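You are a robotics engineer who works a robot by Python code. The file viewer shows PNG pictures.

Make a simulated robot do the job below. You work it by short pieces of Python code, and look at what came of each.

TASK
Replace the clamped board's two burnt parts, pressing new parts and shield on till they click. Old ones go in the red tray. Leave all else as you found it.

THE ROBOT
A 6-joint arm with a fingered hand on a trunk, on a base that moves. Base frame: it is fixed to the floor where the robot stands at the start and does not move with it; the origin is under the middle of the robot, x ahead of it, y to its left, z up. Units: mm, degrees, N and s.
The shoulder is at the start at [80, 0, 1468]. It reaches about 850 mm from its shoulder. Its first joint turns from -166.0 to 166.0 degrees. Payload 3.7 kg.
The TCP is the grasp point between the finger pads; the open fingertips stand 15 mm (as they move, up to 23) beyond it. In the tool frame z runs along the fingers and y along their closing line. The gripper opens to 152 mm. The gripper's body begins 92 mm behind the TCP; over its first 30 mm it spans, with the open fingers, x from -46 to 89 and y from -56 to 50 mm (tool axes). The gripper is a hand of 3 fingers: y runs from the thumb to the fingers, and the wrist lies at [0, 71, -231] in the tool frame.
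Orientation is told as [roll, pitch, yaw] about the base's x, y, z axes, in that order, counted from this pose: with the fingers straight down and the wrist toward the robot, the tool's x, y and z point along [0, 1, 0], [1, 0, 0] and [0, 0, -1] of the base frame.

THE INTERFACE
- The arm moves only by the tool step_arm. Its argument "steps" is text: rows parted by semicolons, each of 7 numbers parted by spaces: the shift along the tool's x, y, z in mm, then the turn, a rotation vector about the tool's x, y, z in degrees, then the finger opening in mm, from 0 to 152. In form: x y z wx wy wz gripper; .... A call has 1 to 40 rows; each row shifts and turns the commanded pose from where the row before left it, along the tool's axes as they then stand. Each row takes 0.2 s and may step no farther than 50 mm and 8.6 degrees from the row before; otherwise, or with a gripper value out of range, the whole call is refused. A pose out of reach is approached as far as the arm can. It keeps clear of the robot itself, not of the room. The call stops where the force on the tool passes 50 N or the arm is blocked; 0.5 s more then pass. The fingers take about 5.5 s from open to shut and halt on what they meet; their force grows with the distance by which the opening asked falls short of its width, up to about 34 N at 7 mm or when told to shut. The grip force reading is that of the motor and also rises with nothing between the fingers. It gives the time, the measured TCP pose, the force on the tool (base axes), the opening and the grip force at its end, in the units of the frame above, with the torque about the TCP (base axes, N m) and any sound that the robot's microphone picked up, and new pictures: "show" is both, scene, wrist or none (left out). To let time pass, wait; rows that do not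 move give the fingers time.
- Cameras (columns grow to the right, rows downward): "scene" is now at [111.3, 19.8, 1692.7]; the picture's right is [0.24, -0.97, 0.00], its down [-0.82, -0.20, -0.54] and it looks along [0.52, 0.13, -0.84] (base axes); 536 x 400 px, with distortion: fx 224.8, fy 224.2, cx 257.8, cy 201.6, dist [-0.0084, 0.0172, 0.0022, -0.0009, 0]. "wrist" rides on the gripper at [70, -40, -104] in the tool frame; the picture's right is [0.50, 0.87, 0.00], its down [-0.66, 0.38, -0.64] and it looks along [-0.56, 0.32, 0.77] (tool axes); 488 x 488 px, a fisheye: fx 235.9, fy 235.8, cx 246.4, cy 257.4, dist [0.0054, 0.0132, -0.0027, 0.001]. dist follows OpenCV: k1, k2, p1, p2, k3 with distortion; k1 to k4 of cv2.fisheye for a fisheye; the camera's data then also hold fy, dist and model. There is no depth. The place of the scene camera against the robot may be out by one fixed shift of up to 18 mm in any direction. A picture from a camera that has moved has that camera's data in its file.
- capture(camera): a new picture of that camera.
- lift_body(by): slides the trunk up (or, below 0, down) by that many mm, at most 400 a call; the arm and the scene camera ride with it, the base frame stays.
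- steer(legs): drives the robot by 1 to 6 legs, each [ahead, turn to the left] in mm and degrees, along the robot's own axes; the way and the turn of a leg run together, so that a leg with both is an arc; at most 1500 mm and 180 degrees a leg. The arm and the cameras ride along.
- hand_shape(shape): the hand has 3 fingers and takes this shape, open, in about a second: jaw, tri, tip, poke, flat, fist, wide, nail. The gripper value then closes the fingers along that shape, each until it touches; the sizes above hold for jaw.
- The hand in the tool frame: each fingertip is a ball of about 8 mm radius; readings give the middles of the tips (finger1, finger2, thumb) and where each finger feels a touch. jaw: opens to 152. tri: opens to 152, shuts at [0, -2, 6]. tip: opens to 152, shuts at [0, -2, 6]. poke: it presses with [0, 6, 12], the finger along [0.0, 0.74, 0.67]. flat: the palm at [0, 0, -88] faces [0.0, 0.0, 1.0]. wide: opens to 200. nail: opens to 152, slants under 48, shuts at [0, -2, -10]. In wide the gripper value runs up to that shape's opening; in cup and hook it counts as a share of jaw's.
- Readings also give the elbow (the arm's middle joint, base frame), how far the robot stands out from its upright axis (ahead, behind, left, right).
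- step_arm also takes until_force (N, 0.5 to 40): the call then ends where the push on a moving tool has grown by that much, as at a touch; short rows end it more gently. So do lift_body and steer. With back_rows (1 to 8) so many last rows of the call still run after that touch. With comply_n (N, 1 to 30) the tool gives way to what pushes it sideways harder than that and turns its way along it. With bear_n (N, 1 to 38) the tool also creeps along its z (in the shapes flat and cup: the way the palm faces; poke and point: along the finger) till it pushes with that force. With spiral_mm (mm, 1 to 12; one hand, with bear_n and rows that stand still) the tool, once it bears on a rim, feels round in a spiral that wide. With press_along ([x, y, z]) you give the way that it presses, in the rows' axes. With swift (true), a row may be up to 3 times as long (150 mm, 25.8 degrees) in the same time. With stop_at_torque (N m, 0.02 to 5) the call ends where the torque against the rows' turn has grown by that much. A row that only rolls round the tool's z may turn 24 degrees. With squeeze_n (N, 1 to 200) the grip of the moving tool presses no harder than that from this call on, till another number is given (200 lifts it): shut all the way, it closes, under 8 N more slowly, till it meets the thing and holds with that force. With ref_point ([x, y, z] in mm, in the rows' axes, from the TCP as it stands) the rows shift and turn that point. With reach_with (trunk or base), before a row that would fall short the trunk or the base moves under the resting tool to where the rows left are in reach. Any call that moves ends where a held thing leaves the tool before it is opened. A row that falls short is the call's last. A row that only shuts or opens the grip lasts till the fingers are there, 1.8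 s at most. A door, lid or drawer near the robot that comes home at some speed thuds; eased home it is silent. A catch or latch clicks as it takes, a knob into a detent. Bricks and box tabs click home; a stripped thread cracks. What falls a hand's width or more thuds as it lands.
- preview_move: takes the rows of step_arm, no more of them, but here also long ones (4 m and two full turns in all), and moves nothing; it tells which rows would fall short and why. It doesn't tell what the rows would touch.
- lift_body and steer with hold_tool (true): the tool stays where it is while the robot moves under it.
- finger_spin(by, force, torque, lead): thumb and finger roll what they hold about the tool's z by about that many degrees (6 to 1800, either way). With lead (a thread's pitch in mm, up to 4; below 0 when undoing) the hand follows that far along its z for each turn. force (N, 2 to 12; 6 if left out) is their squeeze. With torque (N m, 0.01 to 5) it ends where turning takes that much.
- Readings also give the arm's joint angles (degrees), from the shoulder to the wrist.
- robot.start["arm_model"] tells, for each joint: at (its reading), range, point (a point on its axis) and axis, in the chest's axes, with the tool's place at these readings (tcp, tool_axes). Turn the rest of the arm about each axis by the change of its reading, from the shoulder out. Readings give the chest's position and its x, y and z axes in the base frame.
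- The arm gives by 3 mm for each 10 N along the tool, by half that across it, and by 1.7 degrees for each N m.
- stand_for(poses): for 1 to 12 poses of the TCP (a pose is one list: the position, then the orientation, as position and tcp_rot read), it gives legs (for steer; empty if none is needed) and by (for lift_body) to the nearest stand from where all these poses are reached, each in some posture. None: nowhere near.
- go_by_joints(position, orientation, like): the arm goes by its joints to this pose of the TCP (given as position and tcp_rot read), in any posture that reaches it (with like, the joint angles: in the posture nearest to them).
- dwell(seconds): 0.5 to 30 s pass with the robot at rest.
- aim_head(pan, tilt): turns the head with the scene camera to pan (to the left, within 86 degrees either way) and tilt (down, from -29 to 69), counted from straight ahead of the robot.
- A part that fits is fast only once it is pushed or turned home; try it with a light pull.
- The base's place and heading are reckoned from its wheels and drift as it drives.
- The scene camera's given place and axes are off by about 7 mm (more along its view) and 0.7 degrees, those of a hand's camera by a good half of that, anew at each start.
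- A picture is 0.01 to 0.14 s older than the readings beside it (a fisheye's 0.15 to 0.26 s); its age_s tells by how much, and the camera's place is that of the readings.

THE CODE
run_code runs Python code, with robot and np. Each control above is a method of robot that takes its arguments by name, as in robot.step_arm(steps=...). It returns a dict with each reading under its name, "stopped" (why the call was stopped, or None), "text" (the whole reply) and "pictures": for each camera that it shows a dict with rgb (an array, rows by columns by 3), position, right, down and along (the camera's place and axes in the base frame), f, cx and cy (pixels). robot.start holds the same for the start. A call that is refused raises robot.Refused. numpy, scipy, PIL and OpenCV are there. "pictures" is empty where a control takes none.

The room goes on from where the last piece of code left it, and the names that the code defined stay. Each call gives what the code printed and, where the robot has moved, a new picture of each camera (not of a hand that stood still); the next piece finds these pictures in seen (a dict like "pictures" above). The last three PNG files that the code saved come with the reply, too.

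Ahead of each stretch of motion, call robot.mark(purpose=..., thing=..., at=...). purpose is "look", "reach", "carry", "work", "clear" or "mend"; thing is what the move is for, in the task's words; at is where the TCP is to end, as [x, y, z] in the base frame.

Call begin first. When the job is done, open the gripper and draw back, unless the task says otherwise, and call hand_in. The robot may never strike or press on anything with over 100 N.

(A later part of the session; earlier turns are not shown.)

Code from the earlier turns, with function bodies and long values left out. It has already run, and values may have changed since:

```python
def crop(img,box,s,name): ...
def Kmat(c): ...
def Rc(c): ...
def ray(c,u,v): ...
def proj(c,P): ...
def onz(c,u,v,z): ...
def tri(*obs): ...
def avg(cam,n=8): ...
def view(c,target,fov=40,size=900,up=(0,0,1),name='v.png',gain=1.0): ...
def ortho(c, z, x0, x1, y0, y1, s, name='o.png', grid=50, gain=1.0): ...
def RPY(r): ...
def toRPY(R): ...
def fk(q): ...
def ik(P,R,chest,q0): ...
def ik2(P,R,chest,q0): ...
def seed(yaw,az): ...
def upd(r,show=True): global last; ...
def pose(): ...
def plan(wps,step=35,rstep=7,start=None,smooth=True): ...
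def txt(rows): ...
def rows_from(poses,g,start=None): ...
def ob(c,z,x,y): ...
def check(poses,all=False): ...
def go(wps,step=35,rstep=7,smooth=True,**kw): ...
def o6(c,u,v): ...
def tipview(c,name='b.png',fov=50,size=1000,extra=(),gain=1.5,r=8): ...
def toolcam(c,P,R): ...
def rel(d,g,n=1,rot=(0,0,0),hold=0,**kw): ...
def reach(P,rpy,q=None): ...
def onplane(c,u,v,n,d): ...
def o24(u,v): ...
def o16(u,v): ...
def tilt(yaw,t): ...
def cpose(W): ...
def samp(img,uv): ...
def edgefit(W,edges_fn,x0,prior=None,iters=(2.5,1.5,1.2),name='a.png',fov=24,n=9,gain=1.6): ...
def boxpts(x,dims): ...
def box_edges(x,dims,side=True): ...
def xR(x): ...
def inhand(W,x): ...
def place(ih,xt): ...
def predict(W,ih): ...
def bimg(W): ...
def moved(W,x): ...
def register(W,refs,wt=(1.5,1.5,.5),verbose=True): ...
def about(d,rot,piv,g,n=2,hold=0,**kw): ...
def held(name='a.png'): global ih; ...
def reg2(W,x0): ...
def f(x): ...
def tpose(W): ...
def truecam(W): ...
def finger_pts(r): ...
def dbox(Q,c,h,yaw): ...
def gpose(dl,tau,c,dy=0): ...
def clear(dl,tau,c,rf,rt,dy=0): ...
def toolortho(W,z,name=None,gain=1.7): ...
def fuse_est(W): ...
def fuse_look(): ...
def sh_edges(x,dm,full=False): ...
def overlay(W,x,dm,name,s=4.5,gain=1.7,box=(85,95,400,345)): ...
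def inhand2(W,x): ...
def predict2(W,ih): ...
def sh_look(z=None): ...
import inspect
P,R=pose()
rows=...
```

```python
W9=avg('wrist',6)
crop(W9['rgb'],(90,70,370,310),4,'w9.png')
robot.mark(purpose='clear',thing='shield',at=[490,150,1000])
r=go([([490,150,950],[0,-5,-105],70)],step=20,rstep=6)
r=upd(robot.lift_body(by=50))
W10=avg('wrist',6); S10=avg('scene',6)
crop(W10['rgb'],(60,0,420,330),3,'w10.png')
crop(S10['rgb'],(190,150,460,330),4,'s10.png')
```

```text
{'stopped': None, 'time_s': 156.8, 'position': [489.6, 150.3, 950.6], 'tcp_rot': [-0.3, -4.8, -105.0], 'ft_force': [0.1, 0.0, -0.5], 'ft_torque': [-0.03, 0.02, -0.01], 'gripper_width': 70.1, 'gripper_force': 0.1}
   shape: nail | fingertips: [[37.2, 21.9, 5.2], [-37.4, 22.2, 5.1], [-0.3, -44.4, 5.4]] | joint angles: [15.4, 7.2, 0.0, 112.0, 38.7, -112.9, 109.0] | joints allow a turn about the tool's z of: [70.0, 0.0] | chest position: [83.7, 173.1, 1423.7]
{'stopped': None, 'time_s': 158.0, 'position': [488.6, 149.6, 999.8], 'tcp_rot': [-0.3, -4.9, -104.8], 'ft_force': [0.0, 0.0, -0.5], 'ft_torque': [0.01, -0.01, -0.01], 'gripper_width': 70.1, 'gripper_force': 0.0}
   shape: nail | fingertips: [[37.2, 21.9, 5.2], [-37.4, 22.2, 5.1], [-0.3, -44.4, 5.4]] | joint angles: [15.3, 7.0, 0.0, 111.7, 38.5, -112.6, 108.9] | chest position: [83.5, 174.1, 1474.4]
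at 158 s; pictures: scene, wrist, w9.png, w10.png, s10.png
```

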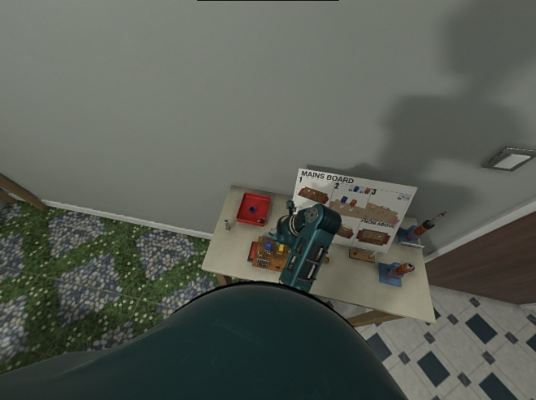

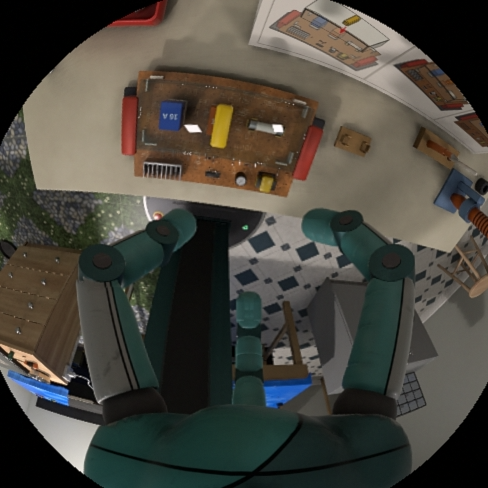

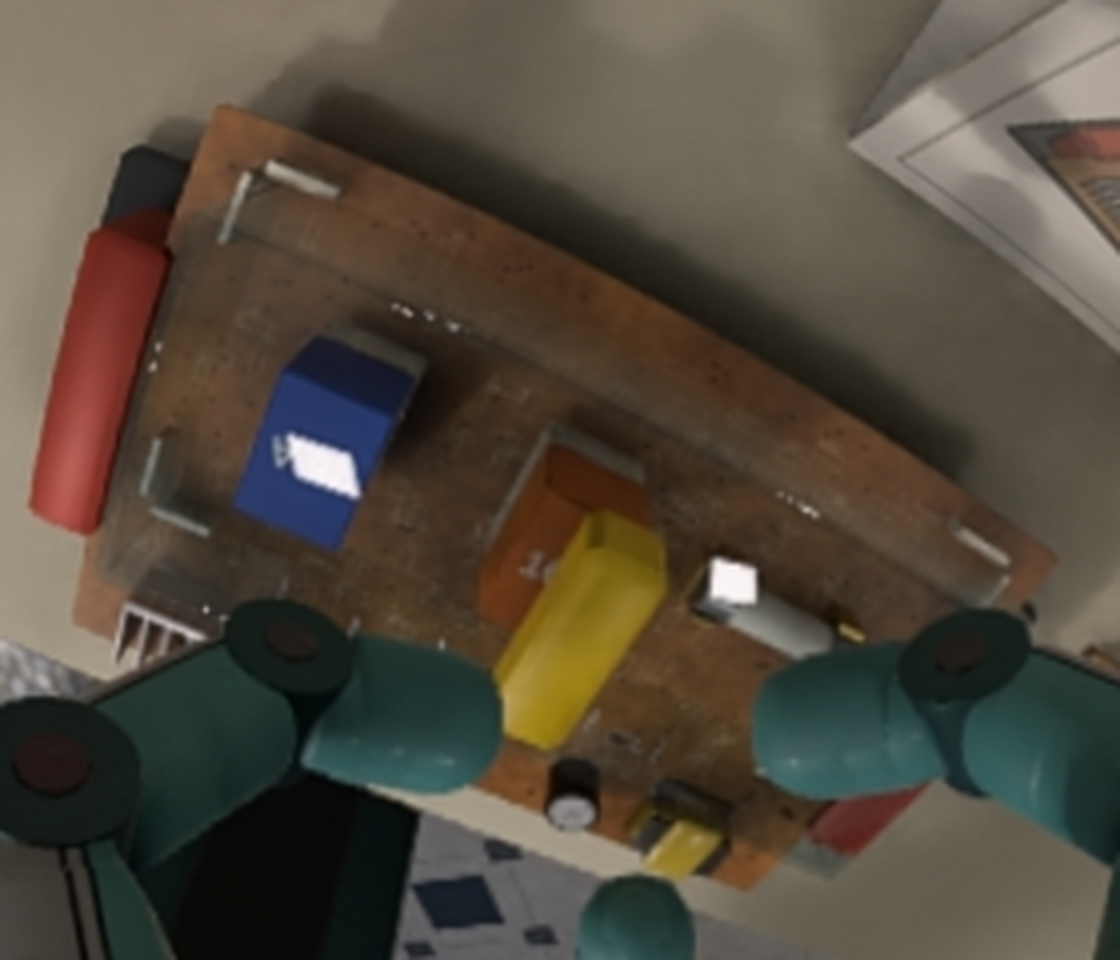

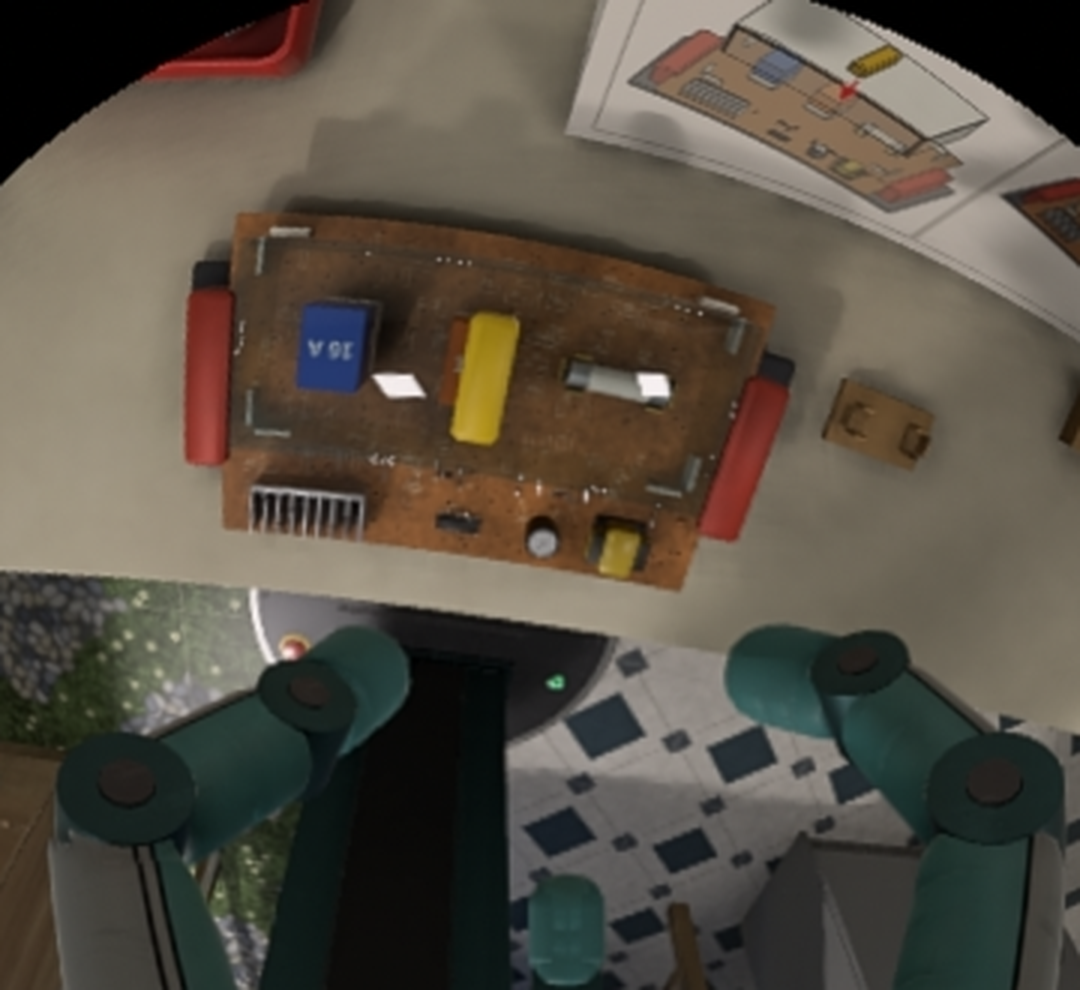

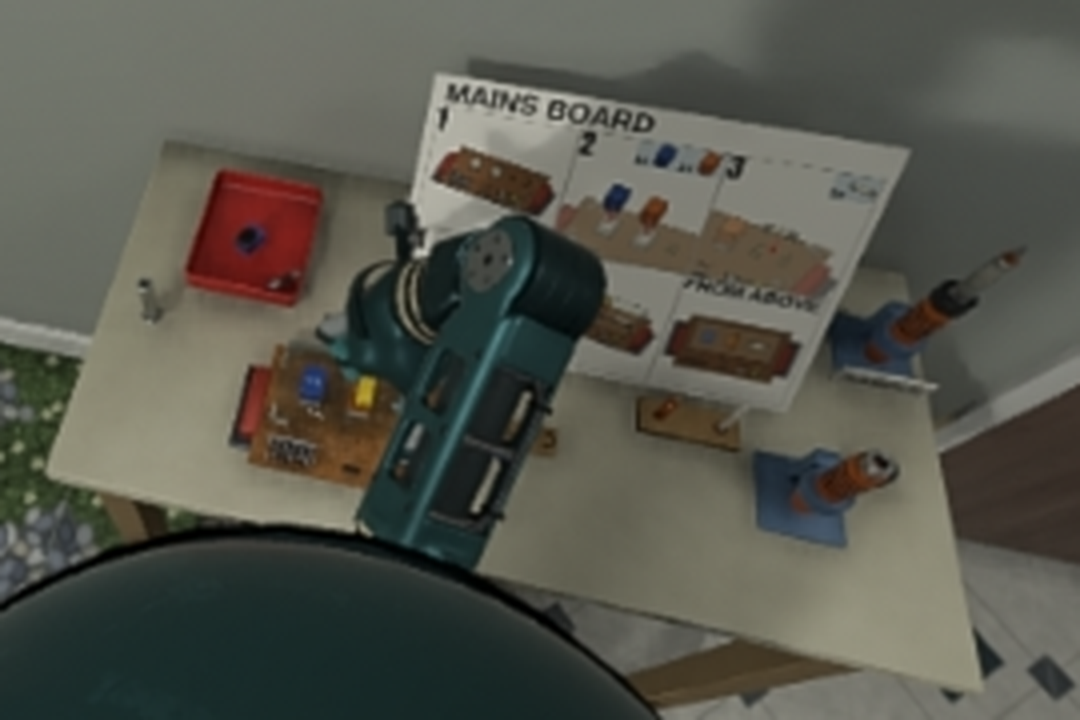

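```python
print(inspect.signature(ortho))
S0=robot.start['pictures']['scene']
ortho(S0,810,400,850,-350,520,1.4,'o_start.png')
ortho(S10,810,400,850,-350,520,1.4,'o_end.png')
crop(S10['rgb'],(225,180,285,235),14,'tray_end.png')
```

```text
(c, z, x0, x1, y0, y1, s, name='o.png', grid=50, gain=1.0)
at 158 s; pictures: o_start.png, o_end.png, tray_end.png
```

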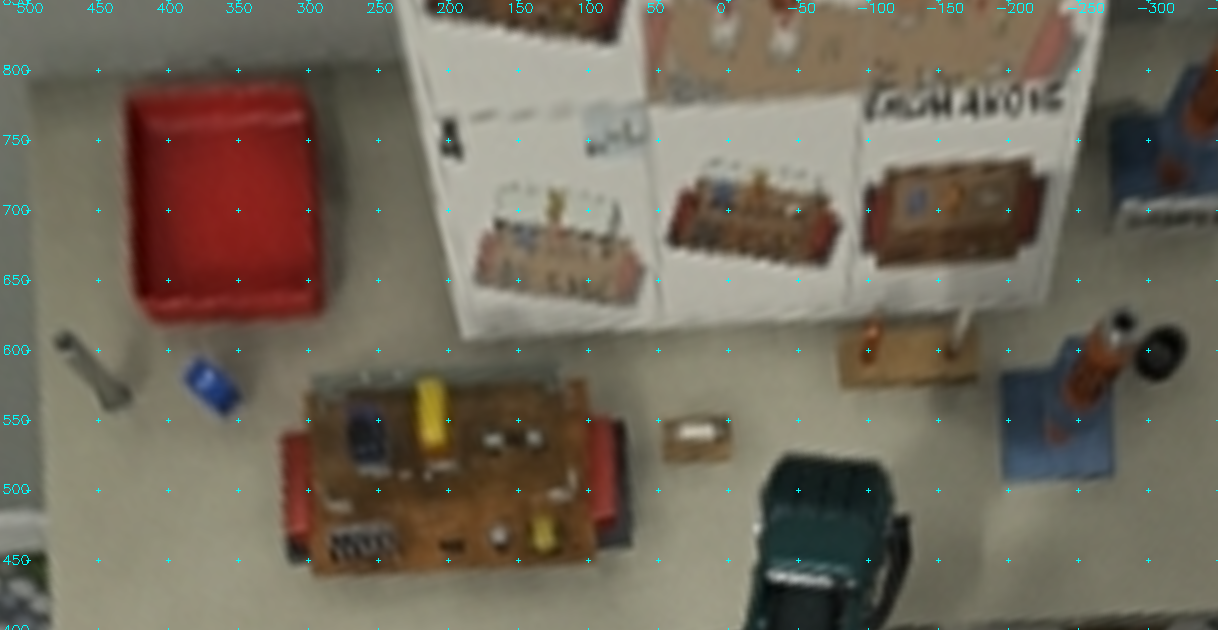

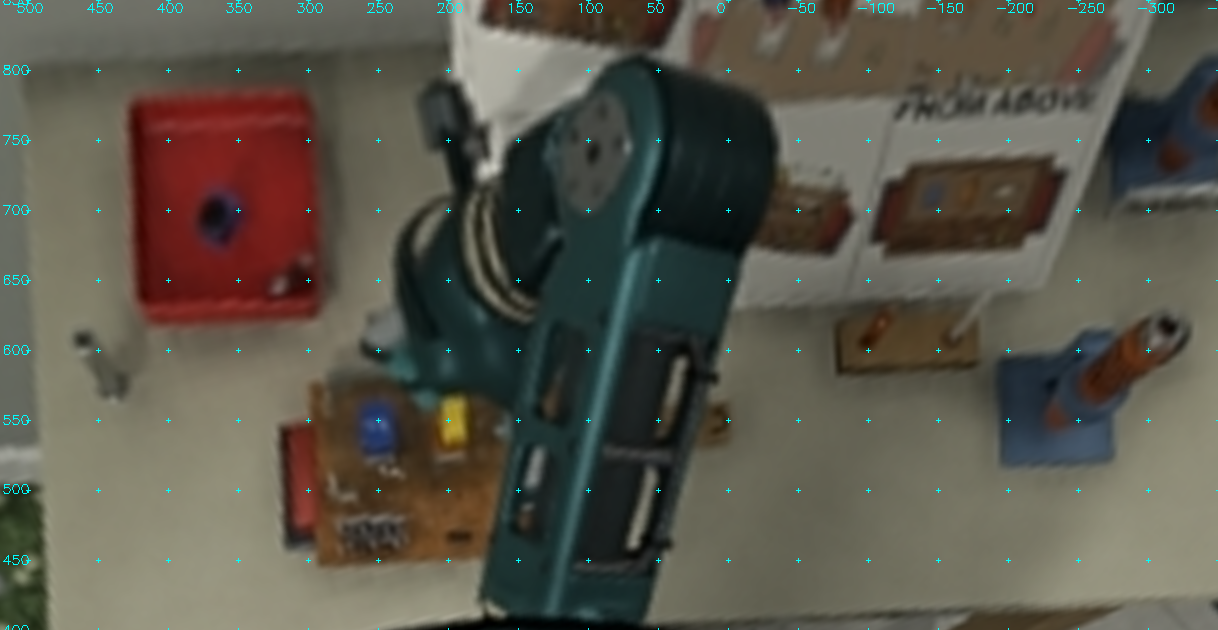

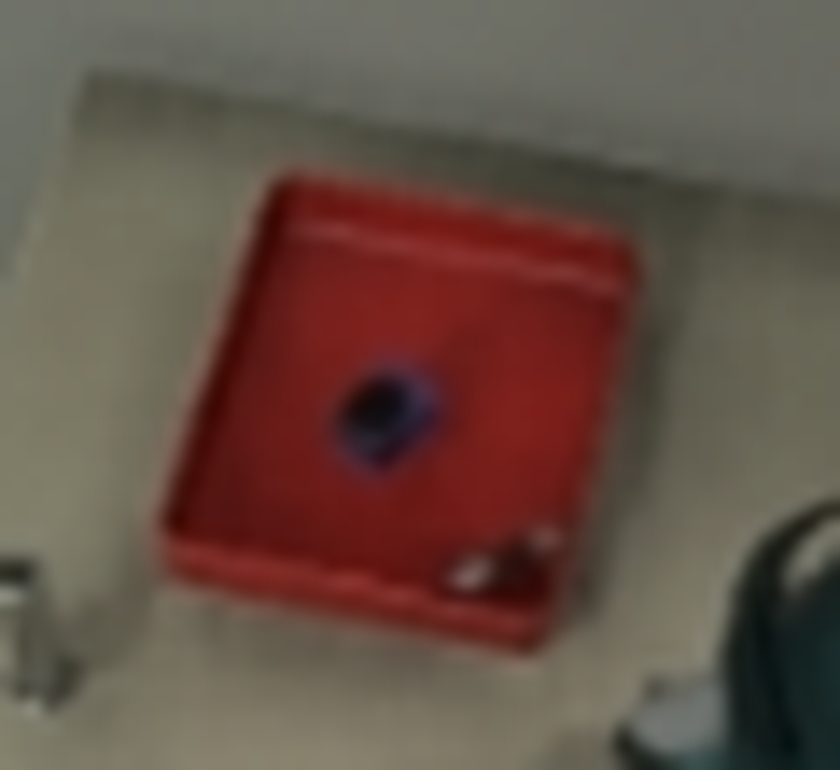

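Request:
hand_in()

```text
Handed in.
```

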